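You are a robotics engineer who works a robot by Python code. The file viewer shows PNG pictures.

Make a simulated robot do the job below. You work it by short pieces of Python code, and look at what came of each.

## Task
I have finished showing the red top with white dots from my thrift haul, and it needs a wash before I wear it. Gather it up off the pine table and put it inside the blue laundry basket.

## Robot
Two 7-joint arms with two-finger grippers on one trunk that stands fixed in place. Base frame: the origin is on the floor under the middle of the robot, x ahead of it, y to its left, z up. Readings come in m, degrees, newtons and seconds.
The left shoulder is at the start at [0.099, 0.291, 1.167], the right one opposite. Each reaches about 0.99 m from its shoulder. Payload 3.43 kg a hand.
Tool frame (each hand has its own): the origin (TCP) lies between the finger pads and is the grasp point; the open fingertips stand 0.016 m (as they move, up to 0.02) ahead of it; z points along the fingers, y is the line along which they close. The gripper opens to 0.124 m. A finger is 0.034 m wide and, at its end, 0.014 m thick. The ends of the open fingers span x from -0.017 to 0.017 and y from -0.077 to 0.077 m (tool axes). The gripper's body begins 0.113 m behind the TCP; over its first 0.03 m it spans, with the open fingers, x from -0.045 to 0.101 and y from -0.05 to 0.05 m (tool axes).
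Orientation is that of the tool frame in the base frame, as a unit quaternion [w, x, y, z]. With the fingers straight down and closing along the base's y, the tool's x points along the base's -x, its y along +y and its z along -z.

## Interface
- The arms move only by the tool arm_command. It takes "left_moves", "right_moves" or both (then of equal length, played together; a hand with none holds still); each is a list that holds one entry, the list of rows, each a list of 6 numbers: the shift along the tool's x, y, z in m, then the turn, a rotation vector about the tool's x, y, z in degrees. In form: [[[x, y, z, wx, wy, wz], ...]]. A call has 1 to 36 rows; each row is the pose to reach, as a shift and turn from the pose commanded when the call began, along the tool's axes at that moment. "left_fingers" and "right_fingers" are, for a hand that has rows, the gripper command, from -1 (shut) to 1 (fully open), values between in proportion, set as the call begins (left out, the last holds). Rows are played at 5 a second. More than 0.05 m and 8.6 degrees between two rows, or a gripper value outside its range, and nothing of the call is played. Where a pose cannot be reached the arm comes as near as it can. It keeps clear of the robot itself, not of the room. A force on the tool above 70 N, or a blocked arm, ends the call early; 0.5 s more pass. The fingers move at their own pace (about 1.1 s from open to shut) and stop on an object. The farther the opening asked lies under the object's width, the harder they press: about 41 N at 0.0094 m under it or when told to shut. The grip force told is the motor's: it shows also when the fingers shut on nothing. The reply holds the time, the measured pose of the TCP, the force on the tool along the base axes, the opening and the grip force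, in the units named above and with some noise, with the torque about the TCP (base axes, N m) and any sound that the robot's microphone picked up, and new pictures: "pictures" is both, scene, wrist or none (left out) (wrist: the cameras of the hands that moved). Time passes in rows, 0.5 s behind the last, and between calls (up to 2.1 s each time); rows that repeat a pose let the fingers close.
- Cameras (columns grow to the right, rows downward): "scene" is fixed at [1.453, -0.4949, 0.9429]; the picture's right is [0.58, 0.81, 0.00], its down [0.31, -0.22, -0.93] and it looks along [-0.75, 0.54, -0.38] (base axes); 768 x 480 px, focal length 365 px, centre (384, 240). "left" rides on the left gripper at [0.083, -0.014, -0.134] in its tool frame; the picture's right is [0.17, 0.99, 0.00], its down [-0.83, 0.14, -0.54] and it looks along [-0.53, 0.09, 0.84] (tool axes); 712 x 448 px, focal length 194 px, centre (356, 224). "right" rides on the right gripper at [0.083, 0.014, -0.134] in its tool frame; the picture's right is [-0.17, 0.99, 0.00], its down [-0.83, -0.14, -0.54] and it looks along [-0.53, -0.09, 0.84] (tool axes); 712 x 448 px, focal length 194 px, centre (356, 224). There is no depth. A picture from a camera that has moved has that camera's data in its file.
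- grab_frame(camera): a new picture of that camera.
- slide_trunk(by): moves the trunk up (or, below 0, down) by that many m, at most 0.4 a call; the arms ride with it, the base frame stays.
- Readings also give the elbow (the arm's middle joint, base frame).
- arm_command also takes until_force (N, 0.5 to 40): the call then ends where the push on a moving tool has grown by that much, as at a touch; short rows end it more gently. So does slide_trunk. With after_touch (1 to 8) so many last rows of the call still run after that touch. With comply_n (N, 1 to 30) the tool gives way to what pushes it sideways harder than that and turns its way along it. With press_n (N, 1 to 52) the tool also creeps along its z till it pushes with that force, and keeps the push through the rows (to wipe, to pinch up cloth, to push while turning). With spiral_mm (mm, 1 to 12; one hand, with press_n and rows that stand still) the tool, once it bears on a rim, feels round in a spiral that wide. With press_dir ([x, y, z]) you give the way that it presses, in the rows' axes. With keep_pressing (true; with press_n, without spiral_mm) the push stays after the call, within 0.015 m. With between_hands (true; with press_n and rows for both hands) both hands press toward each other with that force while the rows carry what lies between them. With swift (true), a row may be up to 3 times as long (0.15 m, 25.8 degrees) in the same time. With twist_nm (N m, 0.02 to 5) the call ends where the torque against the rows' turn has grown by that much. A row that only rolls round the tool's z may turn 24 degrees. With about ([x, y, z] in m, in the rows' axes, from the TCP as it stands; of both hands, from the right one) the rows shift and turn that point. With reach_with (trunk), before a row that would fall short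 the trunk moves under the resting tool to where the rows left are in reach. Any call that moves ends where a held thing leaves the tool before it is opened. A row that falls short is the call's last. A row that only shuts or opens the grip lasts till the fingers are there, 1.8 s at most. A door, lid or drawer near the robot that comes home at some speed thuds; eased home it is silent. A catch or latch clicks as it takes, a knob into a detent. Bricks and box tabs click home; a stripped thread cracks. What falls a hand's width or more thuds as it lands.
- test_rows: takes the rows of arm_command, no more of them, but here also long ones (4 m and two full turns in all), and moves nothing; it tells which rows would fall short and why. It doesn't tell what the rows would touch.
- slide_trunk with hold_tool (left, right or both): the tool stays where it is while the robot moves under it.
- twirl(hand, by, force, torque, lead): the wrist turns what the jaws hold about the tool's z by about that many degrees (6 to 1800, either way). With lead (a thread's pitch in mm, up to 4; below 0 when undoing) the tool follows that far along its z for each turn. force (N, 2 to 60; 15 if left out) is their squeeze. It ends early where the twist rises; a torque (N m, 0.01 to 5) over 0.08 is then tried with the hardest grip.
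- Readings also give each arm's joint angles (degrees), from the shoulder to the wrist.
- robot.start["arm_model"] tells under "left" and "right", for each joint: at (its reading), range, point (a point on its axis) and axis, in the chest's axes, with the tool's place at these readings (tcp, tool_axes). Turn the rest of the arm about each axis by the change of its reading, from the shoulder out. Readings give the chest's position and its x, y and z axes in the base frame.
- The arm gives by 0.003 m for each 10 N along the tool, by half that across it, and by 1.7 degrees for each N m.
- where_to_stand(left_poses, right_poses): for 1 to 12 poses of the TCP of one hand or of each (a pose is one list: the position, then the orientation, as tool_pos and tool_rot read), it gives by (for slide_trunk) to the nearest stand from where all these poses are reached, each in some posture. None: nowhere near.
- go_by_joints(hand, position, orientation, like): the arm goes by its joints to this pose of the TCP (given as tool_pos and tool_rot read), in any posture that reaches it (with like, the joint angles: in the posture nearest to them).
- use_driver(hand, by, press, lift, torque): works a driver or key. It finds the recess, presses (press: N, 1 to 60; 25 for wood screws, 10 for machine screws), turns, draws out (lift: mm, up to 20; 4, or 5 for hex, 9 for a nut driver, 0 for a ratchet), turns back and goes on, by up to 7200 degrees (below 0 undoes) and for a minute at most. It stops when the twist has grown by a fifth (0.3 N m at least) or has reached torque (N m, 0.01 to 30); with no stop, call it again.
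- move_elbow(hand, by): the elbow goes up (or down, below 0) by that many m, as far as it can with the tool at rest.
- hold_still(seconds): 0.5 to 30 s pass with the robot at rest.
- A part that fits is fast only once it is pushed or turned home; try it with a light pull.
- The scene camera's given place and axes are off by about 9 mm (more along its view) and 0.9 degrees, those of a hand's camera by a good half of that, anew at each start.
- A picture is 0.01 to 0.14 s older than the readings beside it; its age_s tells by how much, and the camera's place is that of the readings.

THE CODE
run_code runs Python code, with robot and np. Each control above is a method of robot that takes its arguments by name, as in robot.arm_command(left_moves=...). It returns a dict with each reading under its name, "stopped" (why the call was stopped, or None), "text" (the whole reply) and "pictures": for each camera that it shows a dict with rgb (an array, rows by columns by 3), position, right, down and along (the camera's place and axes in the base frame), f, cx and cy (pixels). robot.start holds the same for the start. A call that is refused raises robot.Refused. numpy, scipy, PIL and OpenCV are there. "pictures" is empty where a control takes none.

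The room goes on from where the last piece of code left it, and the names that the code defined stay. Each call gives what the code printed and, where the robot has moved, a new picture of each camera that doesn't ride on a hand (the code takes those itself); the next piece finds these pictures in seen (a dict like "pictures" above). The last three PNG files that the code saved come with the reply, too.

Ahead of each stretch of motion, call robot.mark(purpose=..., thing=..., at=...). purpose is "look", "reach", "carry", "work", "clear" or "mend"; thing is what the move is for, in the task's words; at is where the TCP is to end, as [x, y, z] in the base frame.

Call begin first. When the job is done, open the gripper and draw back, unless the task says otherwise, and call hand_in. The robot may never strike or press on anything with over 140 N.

Request:
begin()

```text
The code runs in /workdir/runs/start0.
time: 0.0
left_tool_pos: [0.4311, 0.4622, 1.052]
left_tool_rot: [0.0, 0.0, 1.0, 0.0]
left_force: [-0.1, -0.6, 0.0]
left_wrist_torque: [0.0, -0.03, -0.02]
left_grip_width: 0.1239
left_gripper_force: 0.0
left_joint angles: [25.1, 128.6, 21.2, 123.2, -73.2, 35.5, 139.3]
left_elbow: [0.1726, 0.5844, 1.4103]
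right_tool_pos: [0.5109, 0.0252, 1.0516]
right_tool_rot: [-0.001, 0.0, 1.0, 0.0]
right_force: [0.5, 0.4, 0.4]
right_wrist_torque: [-0.02, 0.0, -0.01]
right_grip_width: 0.1239
right_gripper_force: 0.1
right_joint angles: [169.0, -3.4, -112.1, 92.2, -62.7, 43.2, -172.5]
right_elbow: [0.3792, -0.238, 1.4261]
trunk travel left (down, up): [-0.319, 0.272]
chest position: [0.0822, -0.0002, 1.1791]
chest axes: [[0.8212, 0.0, -0.5706], [0.0, 1.0, 0.0], [0.5706, 0.0, 0.8212]]
at 0 s; pictures: scene
```

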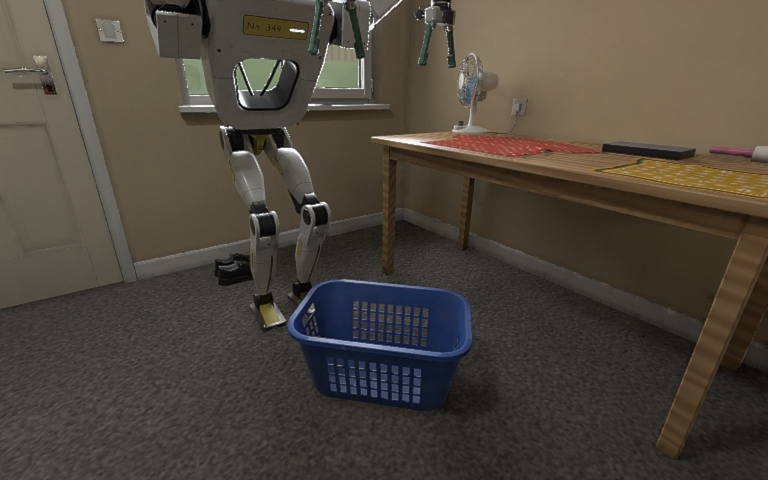

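```python
from PIL import Image
import numpy as np
print(robot.start.keys())
P={}
for c in ['scene','left','right']:
    r=robot.grab_frame(camera=c)
    p=r['pictures'][c]
    P[c]=p
    print(c,{k:v for k,v in p.items() if k!='rgb'})
    im=Image.fromarray(p['rgb']); im=im.resize((im.width*2,im.height*2),Image.LANCZOS); im.save(f'{c}0.png')
print(robot.start['arm_model'])
```

```text
dict_keys(['stopped', 'text', 'time', 'left_tool_pos', 'left_tool_rot', 'left_force', 'left_wrist_torque', 'left_grip_width', 'left_gripper_force', 'left_joint angles', 'left_elbow', 'right_tool_pos', 'right_tool_rot', 'right_force', 'right_wrist_torque', 'right_grip_width', 'right_gripper_force', 'right_joint angles', 'right_elbow', 'trunk travel left (down, up)', 'chest position', 'chest axes', 'pictures', 'arm_model'])
scene {'position': array([ 1.453 , -0.4949,  0.9429]), 'right': array([0.5828, 0.8126, 0.    ]), 'down': array([ 0.3074, -0.2205, -0.9257]), 'along': array([-0.7522,  0.5395, -0.3783]), 'f': 365.0, 'cx': 384.0, 'cy': 240.0, 'age_s': 0.127}
left {'position': array([0.3478, 0.449 , 1.186 ]), 'right': array([-1.650e-01,  9.863e-01,  4.000e-04]), 'down': array([0.8316, 0.139 , 0.5376]), 'along': array([ 0.5302,  0.089 , -0.8432]), 'f': 194.1, 'cx': 356.0, 'cy': 224.0, 'age_s': 0.132}
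right {'position': array([0.4296, 0.0401, 1.1852]), 'right': array([1.67e-01, 9.86e-01, 7.00e-04]), 'down': array([ 0.8309, -0.1412,  0.5382]), 'along': array([ 0.5308, -0.0893, -0.8429]), 'f': 194.1, 'cx': 356.0, 'cy': 224.0, 'age_s': 0.12}
{'left': {'at': [25.14, 128.6, 21.16, 123.24, -73.2, 35.54, 139.35], 'range': [[-66.0, 170.0], [-23.0, 147.0], [-147.0, 147.0], [2.0, 144.0], [-84.0, 84.0], [-115.0, 115.0], [-172.0, 172.0]], 'point': [[0.02, 0.216, 0.0], [0.02, 0.291, 0.0], [-0.0106, 0.3812, 0.0652], [-0.0588, 0.5845, 0.2383], [0.1534, 0.4319, 0.3296], [0.2197, 0.4623, 0.2962], [0.2511, 0.4623, 0.251]], 'axis': [[0.0, -1.0, 0.0], [0.9052, 0.0, 0.4249], [0.2651, -0.7815, -0.5648], [0.6365, 0.5819, -0.5063], [-0.1753, -0.5301, -0.8296], [-0.535, 0.7587, -0.3717], [-0.5705, 0.0, 0.8213]], 'slides': [False, False, False, False, False, False, False], 'tcp': [0.3595, 0.4623, 0.095], 'tool_axes': [[-0.8213, 0.0, -0.5705], [0.0, 1.0, 0.0], [0.5705, 0.0, -0.8213]]}, 'right': {'at': [169.05, -3.41, -112.08, 92.25, -62.68, 43.16, -172.46], 'range': [[-66.0, 170.0], [-23.0, 147.0], [-147.0, 147.0], [2.0, 144.0], [-84.0, 84.0], [-115.0, 115.0], [-172.0, 172.0]], 'point': [[0.02, -0.2161, 0.0], [0.02, -0.291, 0.0], [0.0419, -0.2841, 0.1131], [0.1045, -0.2384, 0.3731], [0.2075, 0.0182, 0.3593], [0.2856, 0.0254, 0.3423], [0.317, 0.0254, 0.2971]], 'axis': [[0.0, -1.0, 0.0], [0.9818, 0.0, -0.19], [0.1896, 0.0595, 0.98], [-0.9141, 0.3752, 0.1541], [0.2035, 0.0957, 0.9744], [-0.1078, 0.9914, -0.0748], [0.5706, 0.0001, -0.8212]], 'slides': [False, False, False, False, False, False, False], 'tcp': [0.4254, 0.0254, 0.1411], 'tool_axes': [[-0.8212, 0.0, -0.5706], [0.0, 1.0, 0.0001], [0.5706, 0.0001, -0.8212]]}}
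at 0 s; pictures: scene0.png, left0.png, right0.png
```

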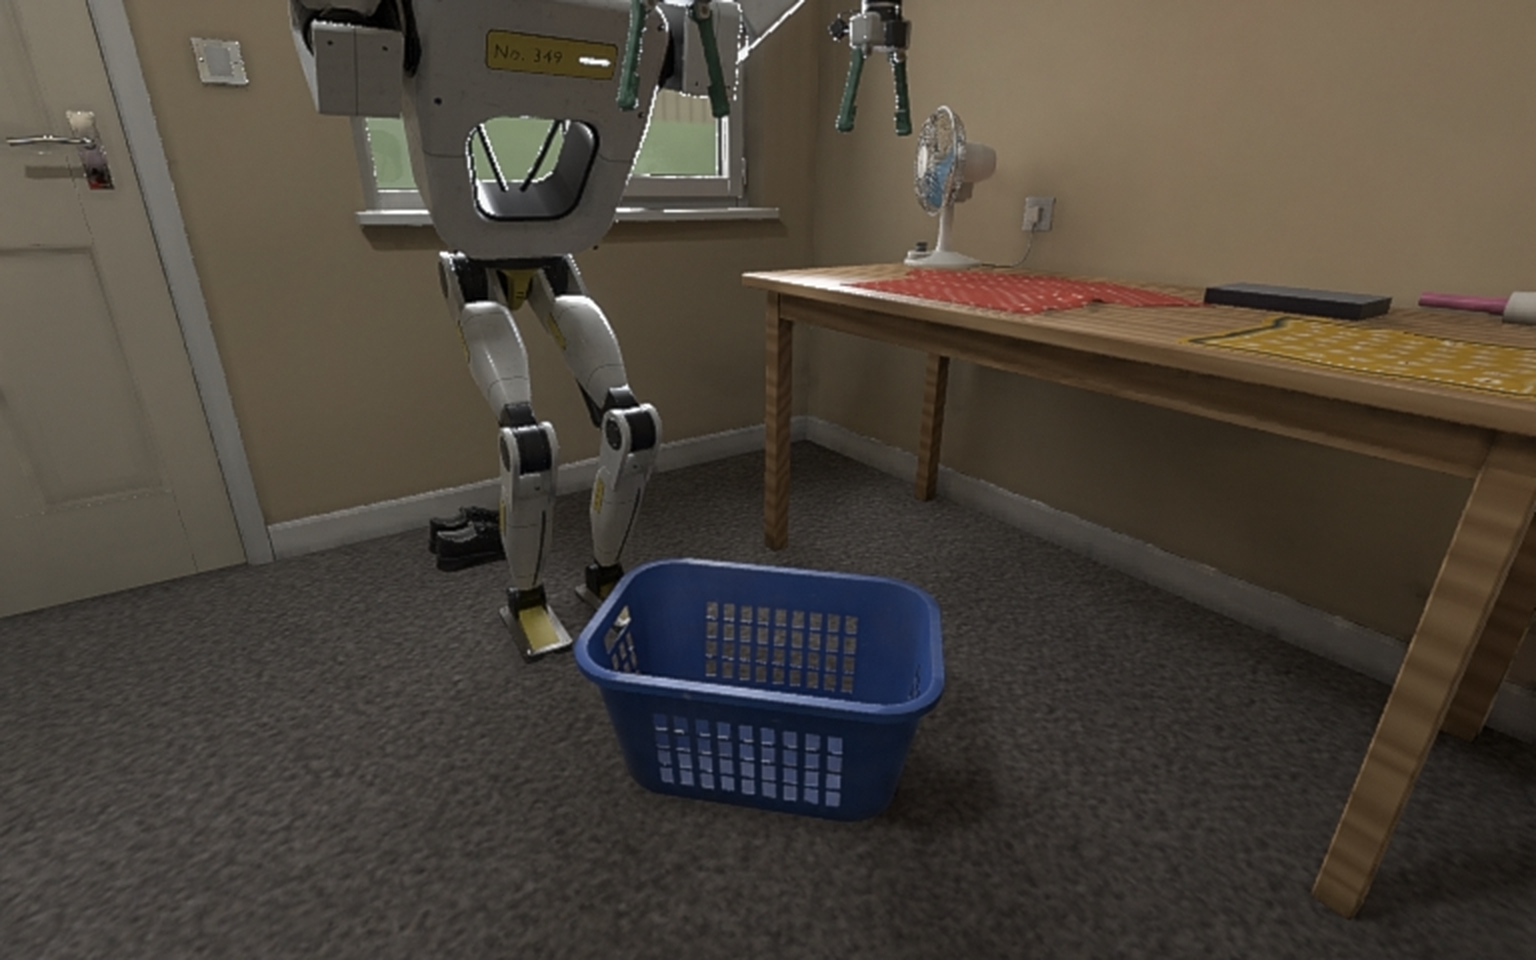

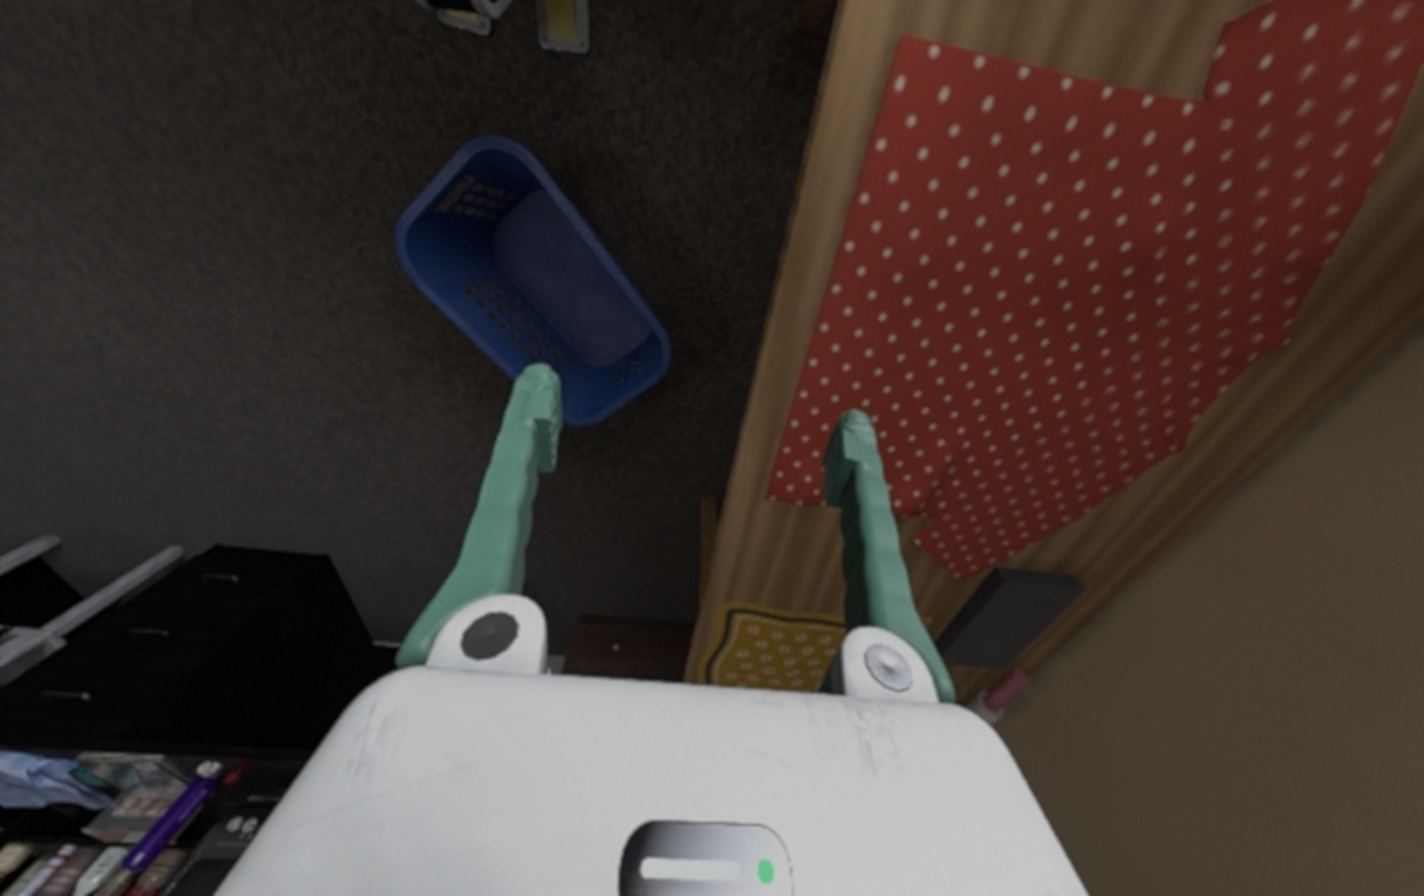

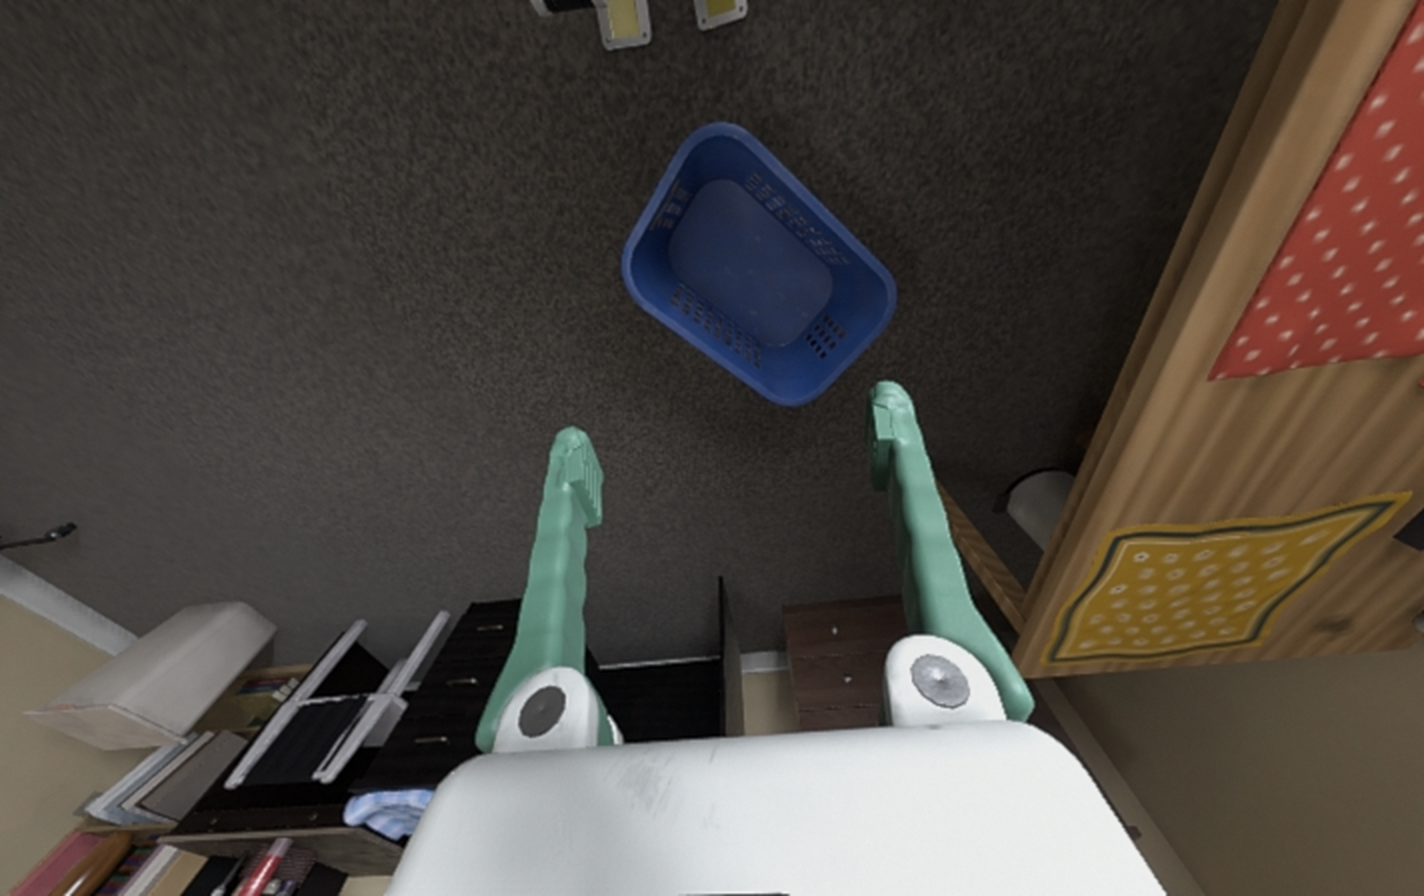

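```python
def ray(p,u,v):
    d=p['along']+p['right']*(u-p['cx'])/p['f']+p['down']*(v-p['cy'])/p['f']
    return np.array(p['position']),d/np.linalg.norm(d)
def tri(obs):
    A=np.zeros((3,3));b=np.zeros(3)
    rs=[ray(*o) for o in obs]
    for o,d in rs:
        M=np.eye(3)-np.outer(d,d);A+=M;b+=M@o
    x=np.linalg.solve(A,b)
    return x.round(4),[round(float(np.linalg.norm(np.cross(x-o,d))),4) for o,d in rs]
def onz(p,u,v,z):
    o,d=ray(p,u,v);return (o+d*(z-o[2])/d[2]).round(4)
def proj(p,X):
    q=np.array(X)-p['position'];z=q@p['along']
    return np.stack([p['cx']+p['f']*(q@p['right'])/z,p['cy']+p['f']*(q@p['down'])/z],-1)
L,R,S=P['left'],P['right'],P['scene']
print('hemA',tri([(L,384,248.5),(R,604.5,189.5),(S,511,156.5)]), tri([(L,384,248.5),(R,604.5,189.5)]))
print('hemB',tri([(L,451.5,18),(S,425,143)]))
print('yellow',tri([(L,362,302),(R,556,265.5),(S,590,171)]))
import cv2
def ortho(p,z,x0,x1,y0,y1,res=0.001):
    xs=np.arange(x1,x0,-res);ys=np.arange(y1,y0,-res)
    X,Y=np.meshgrid(xs,ys,indexing='ij')
    W=np.stack([X,Y,np.full_like(X,z)],-1)
    uv=proj(p,W).astype(np.float32)
    im=cv2.remap(p['rgb'],uv[...,0],uv[...,1],cv2.INTER_CUBIC)
    im[((W-p['position'])@p['along'])<0]=0
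    im=np.ascontiguousarray(im)
    for x in np.arange(np.ceil(x0*10)/10,x1,0.1):
        r=int((x1-x)/res);cv2.line(im,(0,r),(im.shape[1],r),(0,255,255),1);cv2.putText(im,f'x{x:.1f}',(2,r-2),0,0.45,(255,255,0))
    for y in np.arange(np.ceil(y0*10)/10,y1,0.1):
        c=int((y1-y)/res);cv2.line(im,(c,0),(c,im.shape[0]),(0,255,255),1);cv2.putText(im,f'y{y:.1f}',(c+2,12),0,0.45,(255,255,0))
    return im
Image.fromarray(S['rgb'][90:220,360:768]).resize((1632,520),Image.LANCZOS).save('a.png')
```

```text
hemA (array([0.6957, 0.5868, 0.7464]), [0.0035, 0.012, 0.0125]) (array([0.6998, 0.5911, 0.7495]), [0.0062, 0.0062])
hemB (array([0.217 , 0.5962, 0.7314]), [0.0132, 0.0132])
yellow (array([0.9593, 0.5763, 0.7401]), [0.0025, 0.0081, 0.0067])
at 0 s; pictures: a.png
```

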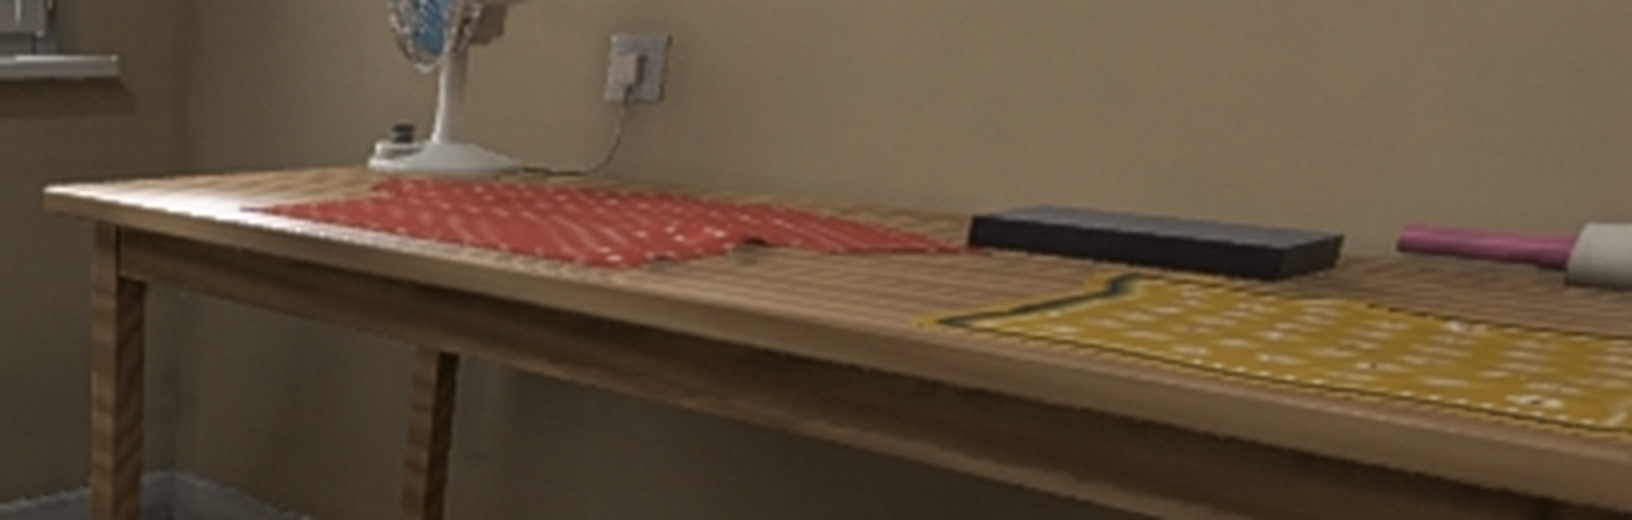

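```python
Image.fromarray(ortho(L,0.745,-0.1,1.3,0.3,1.5,0.0014)).save('a.png')
ims=[ortho(p,0.27,0.1,1.0,-0.35,0.55,0.0018) for p in (L,R,S)]
Image.fromarray(np.hstack(ims)).save('b.png')
Image.fromarray(ortho(S,0.745,-0.3,1.3,0.3,1.5,0.0016)).save('c.png')
print('fan base',onz(S,470,132,0.745), 'leg', onz(S,388,274,0),onz(S,463,250,0),onz(S,670,455,0))
```

```text
fan base [0.1149 1.0145 0.745 ] leg [-0.0027  0.5766  0.    ] [0.0103 1.162  0.    ] [1.3361 0.5733 0.    ]
at 0 s; pictures: a.png, b.png, c.png
```

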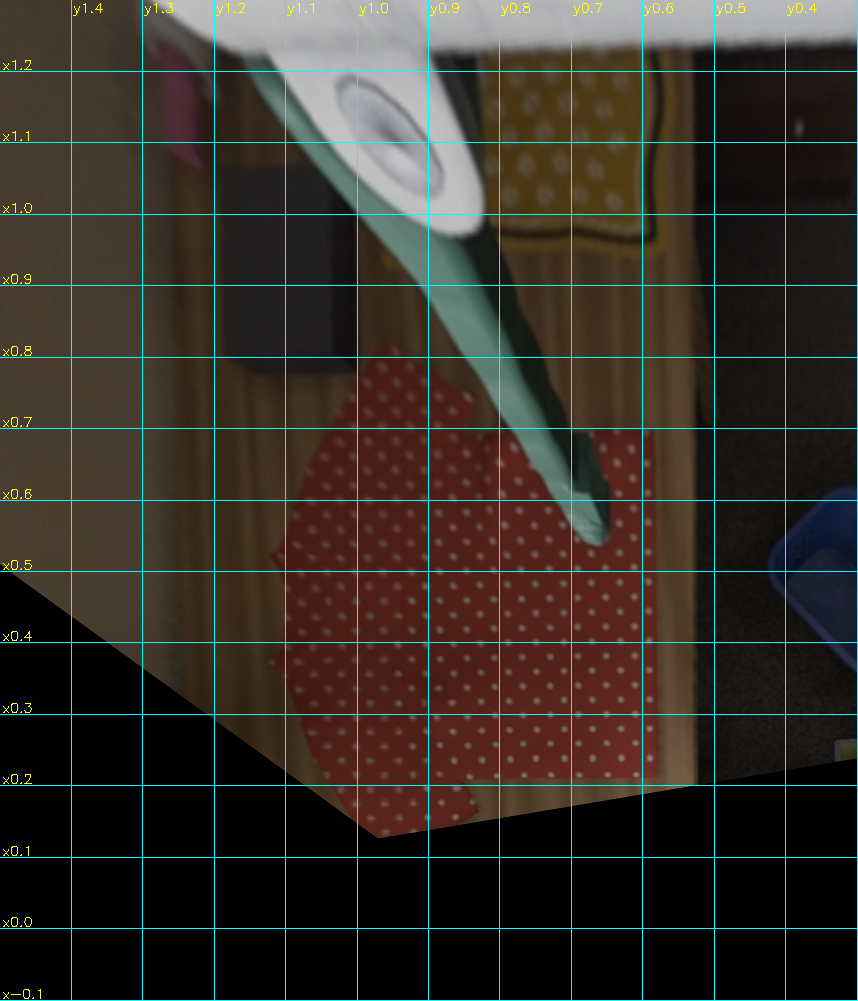

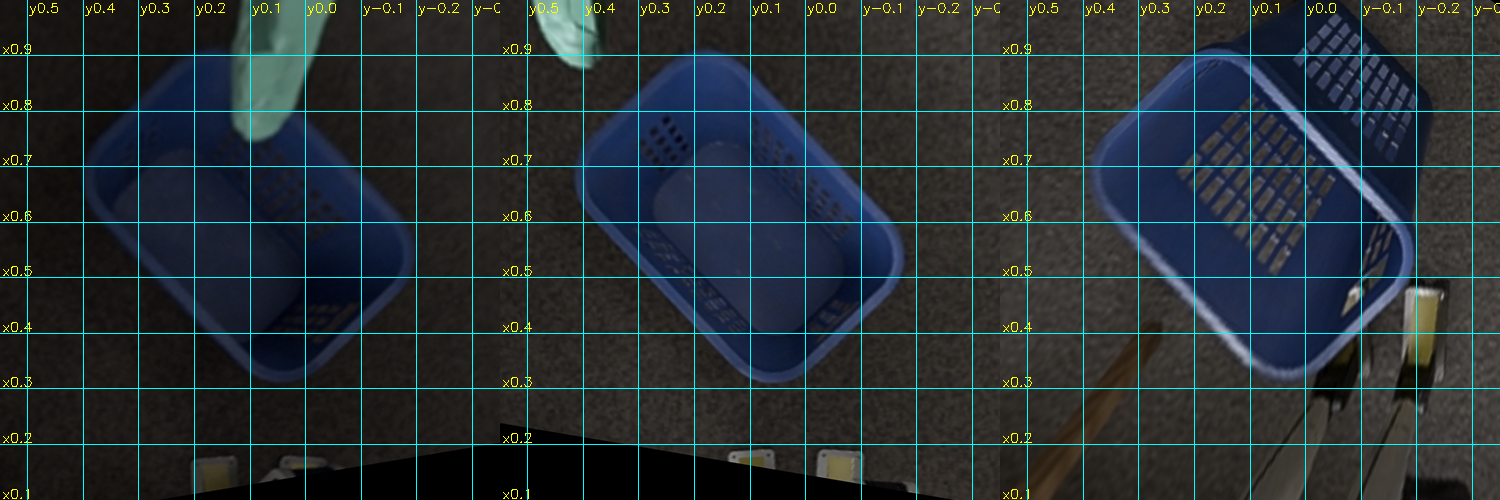

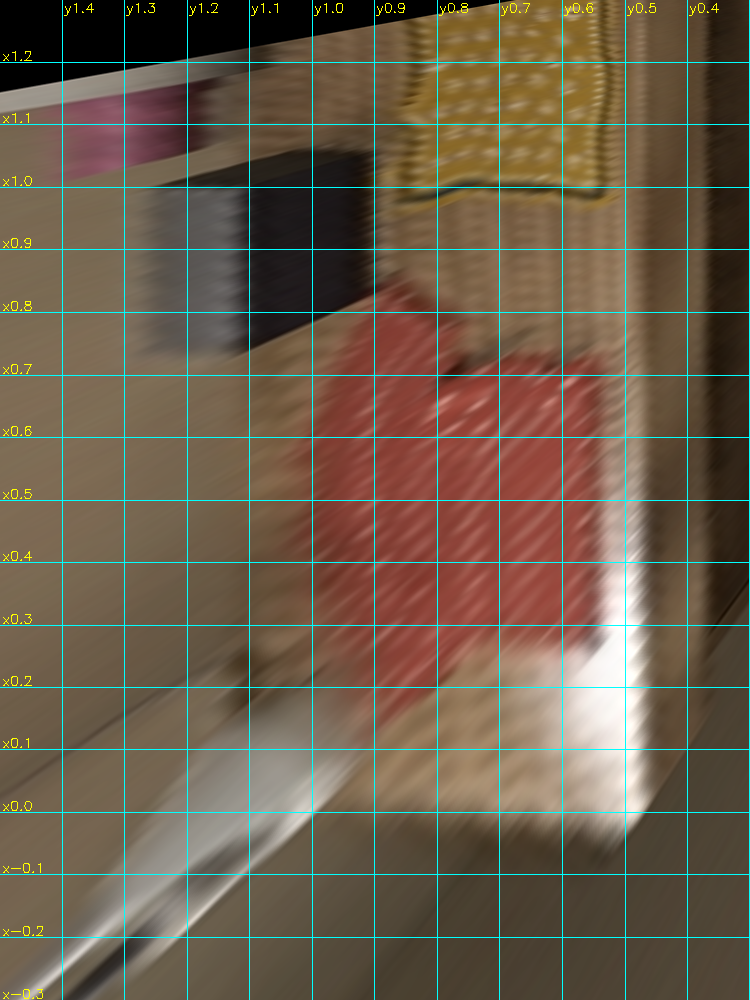

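```python
from scipy.spatial.transform import Rotation as Ro
def Rq(q): return Ro.from_quat([q[1],q[2],q[3],q[0]])
def qR(r): q=r.as_quat(); return [float(q[3]),float(q[0]),float(q[1]),float(q[2])]
D=Rq([0,0,1,0])
def yaw(a): return Ro.from_euler('z',a,degrees=True)*D
def rel(p0,r0,p,r): return [float(x) for x in list(r0.inv().apply(np.array(p)-p0))+list((r0.inv()*r).as_rotvec(degrees=True))]
st=robot.start
pl=np.array(st['left_tool_pos']); rl=Rq(st['left_tool_rot'])
pr=np.array(st['right_tool_pos']); rr=Rq(st['right_tool_rot'])
for a in (0,45):
    rows=[rel(pl,rl,p,yaw(b)) for p,b in [([0.45,0.85,0.85],a),([0.45,0.85,0.755],a),([0.45,0.83,1.0],a),([0.45,0.80,1.2],a),([0.53,0.45,1.2],a),([0.6,0.11,1.15],45),([0.6,0.11,0.8],45),([0.6,0.11,0.6],45),([0.6,0.11,0.5],45),([0.6,0.11,0.4],45),([0.6,0.11,0.3],45)]]
    print(a,robot.test_rows(left_moves=[rows])['text'])
for z in (0.4,0.3,0.25,0.2):
    print(z,robot.where_to_stand(left_poses=[[0.6,0.11,z]+qR(yaw(45))])['text'])
print(robot.where_to_stand(left_poses=[[0.45,0.85,0.755]+qR(D),[0.45,0.8,1.2]+qR(D),[0.6,0.11,0.3]+qR(yaw(45))])['text'])
print(robot.test_rows(right_moves=[[rel(pr,rr,[0.45,-0.42,1.05],D)]])['text'])
```

```text
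0 left hand would fall short: row 5, 6, 7, 8, 9, 10, 11 (row 5: joint 2, 6 at its end (1 is at the shoulder); short by 0.353 m and 0.0 degrees; the last pose is in reach with the trunk moved by -0.15 m; with reach_with the robot looks for a place from which the rows are in reach)
45 left hand would fall short: row 5, 6, 7, 8, 9, 10, 11 (row 5: joint 2, 6 at its end (1 is at the shoulder); short by 0.353 m and 0.0 degrees; the last pose is in reach with the trunk moved by -0.15 m; with reach_with the robot looks for a place from which the rows are in reach)
0.4 by: -0.2
0.3 by: -0.3
0.25 by: -0.3
0.2 by: -0.3
by: None
right hand would fall short: row 1 (row 1: joint 1, 7 at its end (1 is at the shoulder); short by 0.362 m and 1.0 degrees; another posture of the arm reaches the last pose; with reach_with the robot looks for a place from which the rows are in reach)
at 0 s; pictures: scene
```

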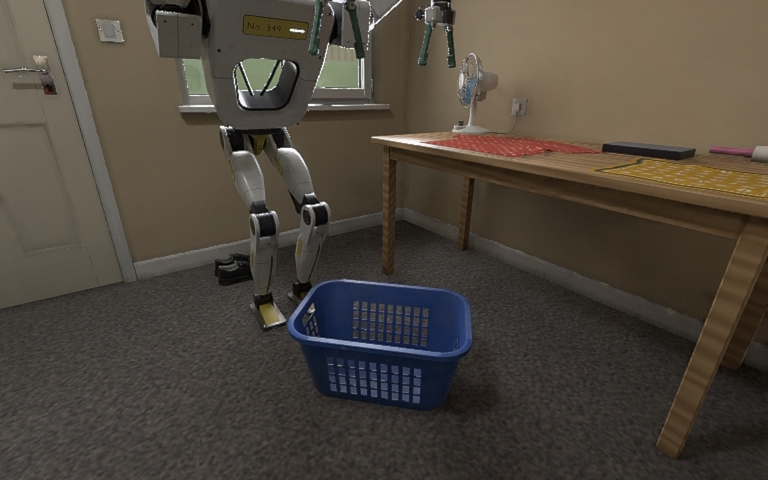

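```python
def path(p0,r0,wps,step=0.045,astep=8.0):
    out=[];pa=np.array(p0,float);ra=r0
    for p,r in wps:
        p=np.array(p,float);rv=(ra.inv()*r).as_rotvec()
        n=int(max(1,np.ceil(np.linalg.norm(p-pa)/step),np.ceil(np.degrees(np.linalg.norm(rv))/astep)))
        for i in range(1,n+1): out.append((pa+(p-pa)*i/n,ra*Ro.from_rotvec(rv*i/n)))
        pa,ra=p,r
    return out
for tgt in ([0.45,-0.42,1.05],[0.5,-0.35,1.0],[0.55,-0.3,1.05]):
  for a in (-60,-30,30,60):
    print(tgt,a,robot.test_rows(right_moves=[[rel(pr,rr,tgt,yaw(a))]])['text'])
AM=st['arm_model']
def fk(side,q,cp,ca):
    m=AM[side];Rm=np.eye(3);t=np.zeros(3);pts=[]
    for i in range(7):
        a=np.array(m['axis'][i]);a/=np.linalg.norm(a);p=np.array(m['point'][i])
        pts.append(Rm@p+t)
        Ri=Ro.from_rotvec(a*np.radians(q[i]-m['at'][i])).as_matrix()
        t=Rm@(p-Ri@p)+t;Rm=Rm@Ri
    C=np.array(ca).T
    tcp=Rm@np.array(m['tcp'])+t;T=Rm@np.array(m['tool_axes']).T
    return C@tcp+cp,C@T,[C@p+cp for p in pts]
cp=np.array(st['chest position']);ca=st['chest axes']
for s in ('left','right'):
    a,b,c=fk(s,st[s+'_joint angles'],cp,ca);print(a.round(3),b.round(2),np.round(c,3))
```

```text
[0.45, -0.42, 1.05] -60 right hand would fall short: row 1 (row 1: joint 1, 5 at its end (1 is at the shoulder); short by 0.126 m and 16.0 degrees; another posture of the arm reaches the last pose; with reach_with the robot looks for a place from which the rows are in reach)
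[0.45, -0.42, 1.05] -30 right hand would fall short: row 1 (row 1: joint 1, 5, 7 at its end (1 is at the shoulder); short by 0.126 m and 9.0 degrees; the last pose is in reach with the trunk moved by -0.05 m; with reach_with the robot looks for a place from which the rows are in reach)
[0.45, -0.42, 1.05] 30 right hand would fall short: row 1 (row 1: joint 1, 7 at its end (1 is at the shoulder); short by 0.432 m and 29.0 degrees; another posture of the arm reaches the last pose; with reach_with the robot looks for a place from which the rows are in reach)
[0.45, -0.42, 1.05] 60 right hand would fall short: row 1 (row 1: joint 1, 7 at its end (1 is at the shoulder); short by 0.437 m and 58.0 degrees; another posture of the arm reaches the last pose; with reach_with the robot looks for a place from which the rows are in reach)
[0.5, -0.35, 1.0] -60 every row is in reach
[0.5, -0.35, 1.0] -30 right hand would fall short: row 1 (row 1: joint 1, 7 at its end (1 is at the shoulder); short by 0.014 m and 1.0 degrees; another posture of the arm reaches the last pose; with reach_with the robot looks for a place from which the rows are in reach)
[0.5, -0.35, 1.0] 30 right hand would fall short: row 1 (row 1: joint 1, 7 at its end (1 is at the shoulder); short by 0.364 m and 29.0 degrees; another posture of the arm reaches the last pose; with reach_with the robot looks for a place from which the rows are in reach)
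[0.5, -0.35, 1.0] 60 right hand would fall short: row 1 (row 1: joint 1, 7 at its end (1 is at the shoulder); short by 0.372 m and 60.0 degrees; another posture of the arm reaches the last pose; with reach_with the robot looks for a place from which the rows are in reach)
[0.55, -0.3, 1.05] -60 every row is in reach
[0.55, -0.3, 1.05] -30 right hand would fall short: row 1 (row 1: joint 1, 7 at its end (1 is at the shoulder); short by 0.049 m and 4.0 degrees; the last pose is in reach with the trunk moved by 0.05 m; with reach_with the robot looks for a place from which the rows are in reach)
[0.55, -0.3, 1.05] 30 right hand would fall short: row 1 (row 1: joint 1, 7 at its end (1 is at the shoulder); short by 0.316 m and 30.0 degrees; another posture of the arm reaches the last pose; with reach_with the robot looks for a place from which the rows are in reach)
[0.55, -0.3, 1.05] 60 right hand would fall short: row 1 (row 1: joint 1, 7 at its end (1 is at the shoulder); short by 0.323 m and 59.0 degrees; another posture of the arm reaches the last pose; with reach_with the robot looks for a place from which the rows are in reach)
[0.432 0.462 1.052] [[-1.  0.  0.]
 [ 0.  1.  0.]
 [-0.  0. -1.]] [[0.099 0.216 1.168]
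 [0.099 0.291 1.168]
 [0.111 0.381 1.239]
 [0.17  0.584 1.408]
 [0.396 0.432 1.362]
 [0.432 0.462 1.297]
 [0.432 0.462 1.242]]
[0.512 0.025 1.052] [[-1.  0. -0.]
 [ 0.  1.  0.]
 [ 0.  0. -1.]] [[ 0.099 -0.216  1.168]
 [ 0.099 -0.291  1.168]
 [ 0.181 -0.284  1.248]
 [ 0.381 -0.239  1.426]
 [ 0.458  0.018  1.356]
 [ 0.512  0.025  1.297]
 [ 0.512  0.025  1.242]]
at 0 s; pictures: scene
```

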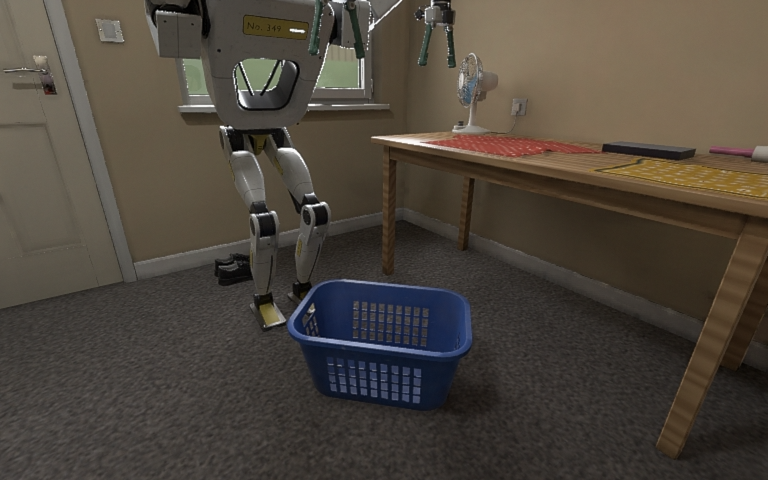

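```python
for a,b in ((0,0),(0,45),(0,-45),(45,45),(90,45),(45,-45)):
  for mid in ([0.6,0.5,1.16],[0.56,0.5,1.14]):
    W=[([0.45,0.85,0.85],a),([0.45,0.85,0.755],a),([0.45,0.84,1.0],a),([0.48,0.78,1.16],a),(mid,(a+b)/2),([0.62,0.3,1.05],b),([0.61,0.11,0.85],b),([0.61,0.11,0.7],b),([0.61,0.11,0.6],b),([0.61,0.11,0.5],b)]
    rows=[rel(pl,rl,p,yaw(c)) for p,c in W]
    rrows=[rel(pr,rr,[0.52,-0.33,1.0],yaw(-60))]*len(rows)
    print(a,b,mid,robot.test_rows(left_moves=[rows],right_moves=[rrows])['text'])
```

```text
0 0 [0.6, 0.5, 1.16] left hand would fall short: row 5, 6, 7, 8, 9, 10 (row 5: joint 2, 5 at its end (1 is at the shoulder); short by 0.098 m and 0.0 degrees; another posture of the arm reaches the last pose; with reach_with the robot looks for a place from which the rows are in reach)
0 0 [0.56, 0.5, 1.14] left hand would fall short: row 6, 7, 8, 9, 10 (row 6: joint 2, 5 at its end (1 is at the shoulder); short by 0.035 m and 1.0 degrees; another posture of the arm reaches the last pose; with reach_with the robot looks for a place from which the rows are in reach)
0 45 [0.6, 0.5, 1.16] left hand would fall short: row 5, 6, 7, 8, 9, 10 (row 5: joint 2, 5 at its end (1 is at the shoulder); short by 0.098 m and 7.0 degrees; another posture of the arm reaches the last pose; with reach_with the robot looks for a place from which the rows are in reach)
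0 45 [0.56, 0.5, 1.14] left hand would fall short: row 6, 7, 8, 9, 10 (row 6: joint 2, 5, 7 at its end (1 is at the shoulder); short by 0.07 m and 6.0 degrees; another posture of the arm reaches the last pose; with reach_with the robot looks for a place from which the rows are in reach)
0 -45 [0.6, 0.5, 1.16] left hand would fall short: row 5, 6, 7, 8, 9, 10 (row 5: joint 2, 5 at its end (1 is at the shoulder); short by 0.098 m and 7.0 degrees; another posture of the arm reaches the last pose; with reach_with the robot looks for a place from which the rows are in reach)
0 -45 [0.56, 0.5, 1.14] left hand would fall short: row 6, 7, 8, 9, 10 (row 6: joint 2, 5 at its end (1 is at the shoulder); short by 0.035 m and 3.0 degrees; another posture of the arm reaches the last pose; with reach_with the robot looks for a place from which the rows are in reach)
45 45 [0.6, 0.5, 1.16] left hand would fall short: row 5, 6, 7, 8, 9, 10 (row 5: joint 2, 5 at its end (1 is at the shoulder); short by 0.098 m and 0.0 degrees; another posture of the arm reaches the last pose; with reach_with the robot looks for a place from which the rows are in reach)
45 45 [0.56, 0.5, 1.14] left hand would fall short: row 6, 7, 8, 9, 10 (row 6: joint 5, 7 at its end (1 is at the shoulder); short by 0.123 m and 0.0 degrees; another posture of the arm reaches the last pose; with reach_with the robot looks for a place from which the rows are in reach)
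90 45 [0.6, 0.5, 1.16] left hand would fall short: row 5, 6, 7, 8, 9, 10 (row 5: joint 2, 5 at its end (1 is at the shoulder); short by 0.098 m and 7.0 degrees; another posture of the arm reaches the last pose; with reach_with the robot looks for a place from which the rows are in reach)
90 45 [0.56, 0.5, 1.14] left hand would fall short: row 5, 6, 7, 8, 9, 10 (row 5: joint 5, 7 at its end (1 is at the shoulder); short by 0.08 m and 6.0 degrees; another posture of the arm reaches the last pose; with reach_with the robot looks for a place from which the rows are in reach)
45 -45 [0.6, 0.5, 1.16] left hand would fall short: row 5, 6, 7, 8, 9, 10 (row 5: joint 2, 5 at its end (1 is at the shoulder); short by 0.098 m and 15.0 degrees; another posture of the arm reaches the last pose; with reach_with the robot looks for a place from which the rows are in reach)
45 -45 [0.56, 0.5, 1.14] left hand would fall short: row 6, 7, 8, 9, 10 (row 6: joint 2, 5 at its end (1 is at the shoulder); short by 0.038 m and 8.0 degrees; another posture of the arm reaches the last pose; with reach_with the robot looks for a place from which the rows are in reach)
at 0 s; pictures: scene
```

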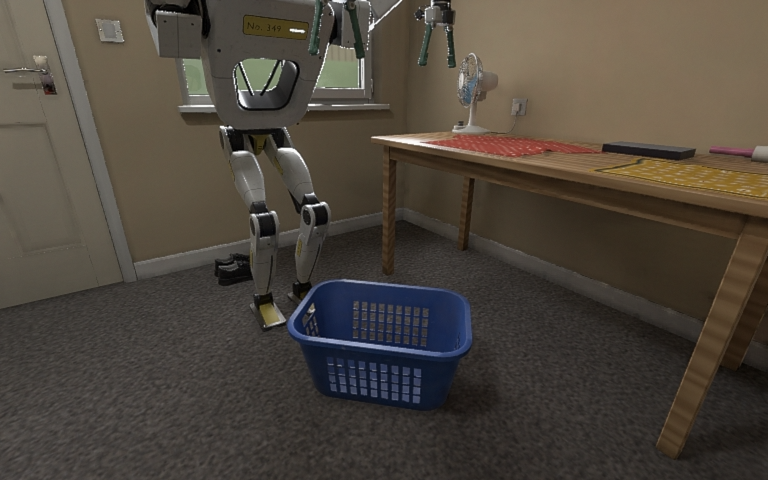

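```python
from scipy.optimize import least_squares
rng=np.array(AM['left']['range'])
def ik(side,p,r,q0,w=0.0005,cp=cp,ca=ca,fix=None,margin=3):
    def f(q):
        a,T,_=fk(side,q,cp,ca)
        e=list((a-p)*10)+list((Ro.from_matrix(T)*r.inv()).as_rotvec()*3)+list(w*(q-q0)/10)
        if fix: e.append((q[fix[0]]-fix[1])*0.05)
        return e
    s=least_squares(f,np.clip(q0,rng[:,0]+margin+.1,rng[:,1]-margin-.1),bounds=(rng[:,0]+margin,rng[:,1]-margin),max_nfev=60)
    a,T,pts=fk(side,s.x,cp,ca)
    return s.x,np.linalg.norm(a-p)+0.3*(Ro.from_matrix(T)*r.inv()).magnitude(),pts[3]
rs=np.random.RandomState(0)
for p,a in (([0.45,0.85,0.82],0),([0.45,0.85,0.82],60),([0.5,0.75,1.15],0),([0.58,0.45,1.12],0),([0.61,0.11,0.7],0)):
    sol=[]
    for k in range(30):
        q0=rs.uniform(rng[:,0],rng[:,1])
        q,e,el=ik('left',np.array(p),yaw(a),q0)
        if e<0.003 and not any(np.abs(q-s[0]).max()<12 for s in sol): sol.append((q,el))
    print(p,a)
    for q,el in sorted(sol,key=lambda s:s[0][1]): print('  ',q.round(0),el.round(2))
```

```text
[0.45, 0.85, 0.82] 0
   [141.  46. 124.  49.  60.  37. 169.] [0.34 0.59 1.22]
   [151.  47. 135.  58.  36.  46. 149.] [0.33 0.59 1.25]
   [157.  50. 144.  61.  14.  48. 133.] [0.31 0.6  1.27]
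   [ 131.   69. -116.   33.  -81.   18.   55.] [0.27 0.64 1.17]
   [-49. 111.  64.  33. -81.  18.  55.] [0.27 0.64 1.17]
   [-35. 112.  35.  43. -70.  31.  67.] [0.26 0.64 1.2 ]
   [-27. 114.  18.  49. -60.  37.  76.] [0.26 0.64 1.22]
   [-20. 118.  -2.  56. -42.  44.  90.] [0.26 0.63 1.25]
   [-18. 122. -15.  60. -26.  47. 103.] [0.27 0.62 1.26]
   [-19. 127. -27.  62.  -6.  49. 118.] [0.29 0.61 1.27]
[0.45, 0.85, 0.82] 60
   [ 131.   69. -116.   33.  -81.   18.  115.] [0.27 0.64 1.17]
   [-34. 112.  34.  43. -69.  31. 127.] [0.26 0.64 1.2 ]
   [-24. 115.  12.  51. -55.  39. 140.] [0.26 0.64 1.23]
   [-18. 124. -20.  61. -18.  48. 169.] [0.28 0.62 1.27]
   [ -22.  130.  -35.   61.   12.   49. -169.] [0.31 0.6  1.27]
   [ -26.  132.  -41.   60.   25.   47. -159.] [0.32 0.59 1.26]
   [ -45.  134.  -64.   42.   72.   29. -121.] [0.34 0.59 1.2 ]
[0.5, 0.75, 1.15] 0
[0.58, 0.45, 1.12] 0
[0.61, 0.11, 0.7] 0
   [114.  12. -99.  75. -76.  -7. 153.] [0.47 0.34 1.09]
at 0 s; pictures: none, as the robot has not moved
```

```python
def ik_tilt(p,q0,margin=3,cp=cp,ca=ca,zd=np.array([0,0,-1.])):
    def f(q):
        a,T,_=fk('left',q,cp,ca)
        return list((a-p)*100)+list((T[:,2]-zd)*1.0)+list(0.00005*(q-q0))
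    s=least_squares(f,np.clip(q0,rng[:,0]+margin+.1,rng[:,1]-margin-.1),bounds=(rng[:,0]+margin,rng[:,1]-margin),max_nfev=150,x_scale=10)
    a,T,pts=fk('left',s.x,cp,ca)
    return s.x,np.linalg.norm(a-p),T,pts[3]
qA=np.array([131,69,-116,33,-81,18,55.])
q=qA
for p in ([0.45,0.85,0.9],[0.45,0.85,0.85],[0.45,0.85,0.8],[0.45,0.85,0.755],[0.45,0.83,0.755],[0.45,0.84,0.9],[0.45,0.83,1.0],[0.47,0.8,1.1],[0.5,0.75,1.16],[0.58,0.55,1.16],[0.62,0.35,1.1],[0.62,0.2,1.0],[0.61,0.11,0.9],[0.61,0.11,0.8],[0.61,0.11,0.7],[0.61,0.11,0.6],[0.61,0.11,0.5],[0.61,0.11,0.42]):
    q,e,T,el=ik_tilt(np.array(p),q)
    print(p,q.round(0),round(e,4),T[:,2].round(2),el.round(2))
q0=np.array(st['left_joint angles'])
for t in np.linspace(0,1,11):
    a,T,pts=fk('left',q0+(qA-q0)*t,cp,ca);print(a.round(3),T[:,2].round(2),pts[3].round(2))
```

```text
[0.45, 0.85, 0.9] [-16. 117.  13.  47. -70.  39.  55.] 0.0 [ 0.  0. -1.] [0.26 0.63 1.26]
[0.45, 0.85, 0.85] [-21. 115.  15.  49. -63.  38.  55.] 0.0 [ 0.  0. -1.] [0.26 0.64 1.24]
[0.45, 0.85, 0.8] [-29. 114.  17.  50. -55.  38.  55.] 0.0 [ 0.  0. -1.] [0.26 0.64 1.21]
[0.45, 0.85, 0.755] [-38. 115.  18.  49. -46.  40.  55.] 0.0 [ 0.  0. -1.] [0.27 0.64 1.19]
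[0.45, 0.83, 0.755] [-33. 113.  18.  55. -48.  34.  55.] 0.0 [-0. -0. -1.] [0.26 0.64 1.2 ]
[0.45, 0.84, 0.9] [-13. 115.  15.  50. -73.  35.  55.] 0.0 [-0. -0. -1.] [0.25 0.64 1.26]
[0.45, 0.83, 1.0] [ -4. 123.   6.  47. -81.  43.  55.] 0.0 [ 0.  0. -1.] [0.25 0.61 1.31]
[0.47, 0.8, 1.1] [ -3. 137. -12.  43. -81.  66.  55.] 0.0 [ 0.  0. -1.] [0.29 0.56 1.37]
[0.5, 0.75, 1.16] [  2. 144. -13.  48. -81.  69.  62.] 0.0 [ 0.04  0.02 -1.  ] [0.29 0.52 1.41]
[0.58, 0.55, 1.16] [  8. 144.  21.  75. -81.  49.  75.] 0.0 [ 0.08 -0.01 -1.  ] [0.27 0.51 1.44]
[0.62, 0.35, 1.1] [ -8. 144.  55.  89. -81.  36.  91.] 0.0 [ 0.08 -0.06 -0.99] [0.33 0.5  1.39]
[0.62, 0.2, 1.0] [-36. 144.  87. 100. -81.  15.  99.] 0.0001 [ 0.13 -0.21 -0.97] [0.41 0.49 1.28]
[0.61, 0.11, 0.9] [-52. 144.  89. 107. -64.   1.  96.] 0.0002 [ 0.18 -0.41 -0.89] [0.43 0.49 1.19]
[0.61, 0.11, 0.8] [ -63.  144.   87.  104.  -56.   -9. -169.] 0.0002 [ 0.2  -0.41 -0.89] [0.43 0.49 1.12]
[0.61, 0.11, 0.7] [ -63.  144.   62.  100.  -22.   -9. -169.] 0.0005 [ 0.27 -0.53 -0.81] [0.42 0.49 1.11]
[0.61, 0.11, 0.6] [ -63.  144.   45.   97.   -0.   -5. -169.] 0.0612 [ 0.29 -0.59 -0.76] [0.42 0.5  1.1 ]
[0.61, 0.11, 0.5] [ -63.  144.   40.   96.   -0.   -5. -162.] 0.1396 [ 0.26 -0.53 -0.81] [0.42 0.5  1.1 ]
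[0.61, 0.11, 0.42] [ -63.  144.   37.   95.   -0.   -5. -157.] 0.2056 [ 0.24 -0.48 -0.84] [0.41 0.5  1.1 ]
[0.432 0.462 1.052] [ 0.  0. -1.] [0.17 0.58 1.41]
[0.445 0.537 1.058] [ 0.1  -0.08 -0.99] [0.13 0.61 1.38]
[0.443 0.609 1.043] [ 0.18 -0.14 -0.97] [0.1  0.64 1.34]
[0.433 0.669 1.007] [ 0.24 -0.19 -0.95] [0.08 0.65 1.3 ]
[0.423 0.712 0.955] [ 0.27 -0.24 -0.93] [0.08 0.67 1.25]
[0.416 0.738 0.896] [ 0.26 -0.27 -0.93] [0.09 0.67 1.21]
[0.414 0.753 0.84 ] [ 0.23 -0.29 -0.93] [0.12 0.68 1.17]
[0.417 0.763 0.798] [ 0.17 -0.28 -0.94] [0.15 0.67 1.15]
[0.424 0.78  0.776] [ 0.11 -0.24 -0.97] [0.19 0.67 1.14]
[0.434 0.808 0.78 ] [ 0.04 -0.14 -0.99] [0.23 0.65 1.15]
[0.444 0.851 0.818] [-0.01 -0.   -1.  ] [0.26 0.64 1.17]
at 0 s; pictures: none, as the robot has not moved
```

```python
def ik_b(p,q0,margin=4,cp=cp,ca=ca,zd=np.array([0,0,-1.]),j2max=86):
    lo=rng[:,0]+margin;hi=rng[:,1]-margin;hi=hi.copy();hi[1]=min(hi[1],j2max)
    def f(q):
        a,T,_=fk('left',q,cp,ca)
        return list((a-p)*100)+list((T[:,2]-zd)*1.0)+list(0.00005*(q-q0))
    s=least_squares(f,np.clip(q0,lo+.1,hi-.1),bounds=(lo,hi),max_nfev=200,x_scale=10)
    a,T,pts=fk('left',s.x,cp,ca)
    return s.x,np.linalg.norm(a-p),T,pts[3]
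q=qA
for p in ([0.45,0.85,0.8],[0.45,0.85,0.755],[0.45,0.83,0.755],[0.45,0.85,0.85],[0.45,0.84,0.9],[0.45,0.83,1.0],[0.47,0.8,1.1],[0.5,0.75,1.16],[0.58,0.55,1.16],[0.62,0.35,1.1],[0.62,0.2,1.0],[0.61,0.11,0.9],[0.61,0.11,0.8],[0.61,0.11,0.7],[0.61,0.11,0.6],[0.61,0.11,0.5],[0.61,0.11,0.42]):
    q,e,T,el=ik_b(np.array(p),q)
    print(p,q.round(0),round(e,4),T[:,2].round(2),T[:,1].round(2),el.round(2))
```

```text
[0.45, 0.85, 0.8] [ 128.   68. -116.   33.  -78.   20.   55.] 0.0 [ 0.  0. -1.] [0.03 1.   0.  ] [0.27 0.64 1.16]
[0.45, 0.85, 0.755] [ 120.   67. -116.   32.  -72.   24.   55.] 0.0 [ 0.  0. -1.] [0.07 1.   0.  ] [0.28 0.63 1.14]
[0.45, 0.83, 0.755] [ 123.   72. -114.   44.  -71.   18.   55.] 0.0 [-0. -0. -1.] [ 0.18  0.98 -0.  ] [0.25 0.65 1.15]
[0.45, 0.85, 0.85] [ 143.   68. -132.   37.  -80.   24.   55.] 0.0 [ 0.  0. -1.] [0.06 1.   0.  ] [0.26 0.64 1.2 ]
[0.45, 0.84, 0.9] [ 166.   77. -143.   45.  -80.   28.  -72.] 0.0007 [ 0.22 -0.12 -0.97] [ 0.74 -0.62  0.25] [0.2  0.66 1.22]
[0.45, 0.83, 1.0] [ 157.   82. -143.   24.  -80.   88.  -51.] 0.0008 [ 0.79 -0.47 -0.39] [0.57 0.31 0.76] [0.17 0.67 1.18]
[0.47, 0.8, 1.1] [ 166.   85. -143.   29.  -80.  102.  -51.] 0.0007 [ 0.82 -0.57 -0.  ] [0.3  0.44 0.85] [0.16 0.67 1.18]
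[0.5, 0.75, 1.16] [ 166.   86. -127.   38.  -80.   95.  -45.] 0.0006 [ 0.73 -0.67  0.12] [0.27 0.44 0.85] [0.15 0.67 1.19]
[0.58, 0.55, 1.16] [ 162.   63. -143.   51.   80.  111.   51.] 0.0002 [ 0.14 -0.7  -0.7 ] [-0.22 -0.71  0.67] [0.27 0.62 1.27]
[0.62, 0.35, 1.1] [ 152.   37. -143.   55.   80.  111.   51.] 0.0001 [-0.29 -0.49 -0.82] [-0.41 -0.71  0.57] [0.39 0.51 1.29]
[0.62, 0.2, 1.0] [ 140.   16. -143.   49.   80.  111.   55.] 0.0001 [-0.5  -0.26 -0.82] [-0.47 -0.72  0.51] [0.47 0.38 1.24]
[0.61, 0.11, 0.9] [ 127.    3. -143.   36.   80.  111.   63.] 0.0002 [-0.56 -0.18 -0.81] [-0.41 -0.79  0.46] [0.48 0.29 1.16]
[0.61, 0.11, 0.8] [ 112.   -0. -143.   19.   80.  111.   70.] 0.0002 [-0.55 -0.24 -0.8 ] [-0.21 -0.89  0.4 ] [0.47 0.27 1.06]
[0.61, 0.11, 0.7] [  98.    2. -143.    6.   64.   96.  -41.] 0.0002 [-0.5  -0.52 -0.69] [-0.87  0.27  0.41] [0.43 0.28 0.97]
[0.61, 0.11, 0.6] [ 116.    4. -127.   67.  -52.    6.  -41.] 0.0 [-0. -0. -1.] [-0.33 -0.95  0.  ] [0.48 0.29 1.09]
[0.61, 0.11, 0.5] [ 103.   -3. -131.   45.  -47.    9.  -41.] 0.0 [ 0. -0. -1.] [-0.19 -0.98  0.  ] [0.45 0.25 1.01]
[0.61, 0.11, 0.42] [  87.  -13. -143.   13.  -36.   22.    2.] 0.0 [ 0.06 -0.03 -1.  ] [ 0.58 -0.81  0.06] [0.37 0.18 0.92]
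at 0 s; pictures: none, as the robot has not moved
```

```python
import time
def ori(a,t=0,az=0):
    # yaw a, fingers leaned by t degrees toward azimuth az
    ax=np.array([np.sin(np.radians(az)),-np.cos(np.radians(az)),0])
    return Ro.from_rotvec(ax*np.radians(t))*yaw(a)
print(ori(0,30,0).apply([0,0,1]),ori(0,30,90).apply([0,0,1]))
t0=time.time()
for t1,t2,t3 in ((20,30,20),(40,45,30),(50,70,45),(60,85,60)):
  for az1,az2,az3 in ((55,20,-20),(0,0,0),(0,-30,-45)):
    W=[([0.45,0.85,0.85],D),([0.45,0.85,0.755],D),([0.45,0.84,0.95],ori(0,t1/2,az1)),([0.48,0.78,1.15],ori(0,t1,az1)),([0.6,0.5,1.13],ori(-10,t2,az2)),([0.61,0.15,0.9],ori(-30,t3,az3)),([0.61,0.11,0.7],ori(-45,t3/3,az3)),([0.61,0.11,0.6],ori(-45))]
    rows=[rel(pl,rl,p,c) for p,c in W]
    rrows=[rel(pr,rr,[0.52,-0.33,1.0],yaw(-60))]*len(rows)
    print((t1,t2,t3),(az1,az2,az3),robot.test_rows(left_moves=[rows],right_moves=[rrows])['text'][:150])
print(time.time()-t0)
```

```text
[ 0.5        0.        -0.8660254] [ 3.06161700e-17  5.00000000e-01 -8.66025404e-01]
(20, 30, 20) (55, 20, -20) left hand would fall short: row 6, 7, 8 (row 6: joint 2, 5 at its end (1 is at the shoulder); short by 0.025 m and 1.0 degrees; another posture of the
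(20, 30, 20) (0, 0, 0) left hand would fall short: row 6, 7, 8 (row 6: joint 2, 5 at its end (1 is at the shoulder); short by 0.064 m and 4.0 degrees; another posture of the
(20, 30, 20) (0, -30, -45) left hand would fall short: row 7, 8 (row 7: joint 2 at its end (1 is at the shoulder); short by 0.174 m and 17.0 degrees; another posture of the arm 
(40, 45, 30) (55, 20, -20) left hand would fall short: row 7, 8 (row 7: joint 2 at its end (1 is at the shoulder); short by 0.181 m and 22.0 degrees; another posture of the arm 
(40, 45, 30) (0, 0, 0) left hand would fall short: row 6, 7, 8 (row 6: joint 2, 5 at its end (1 is at the shoulder); short by 0.057 m and 4.0 degrees; another posture of the
(40, 45, 30) (0, -30, -45) left hand would fall short: row 7, 8 (row 7: joint 2 at its end (1 is at the shoulder); short by 0.11 m and 13.0 degrees; another posture of the arm r
(50, 70, 45) (55, 20, -20) left hand would fall short: row 7, 8 (row 7: joint 1, 2 at its end (1 is at the shoulder); short by 0.108 m and 18.0 degrees; another posture of the a
(50, 70, 45) (0, 0, 0) every row is in reach
(50, 70, 45) (0, -30, -45) every row is in reach
(60, 85, 60) (55, 20, -20) left hand would fall short: row 6, 7, 8 (row 6: joint 4 at its end (1 is at the shoulder); short by 0.372 m and 43.0 degrees; another posture of the a
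(60, 85, 60) (0, 0, 0) left hand would fall short: row 6, 7 (row 6: joint 4 at its end (1 is at the shoulder); short by 0.288 m and 23.0 degrees; another posture of the arm 
(60, 85, 60) (0, -30, -45) every row is in reach
24.55888032913208
at 0 s; pictures: scene
```

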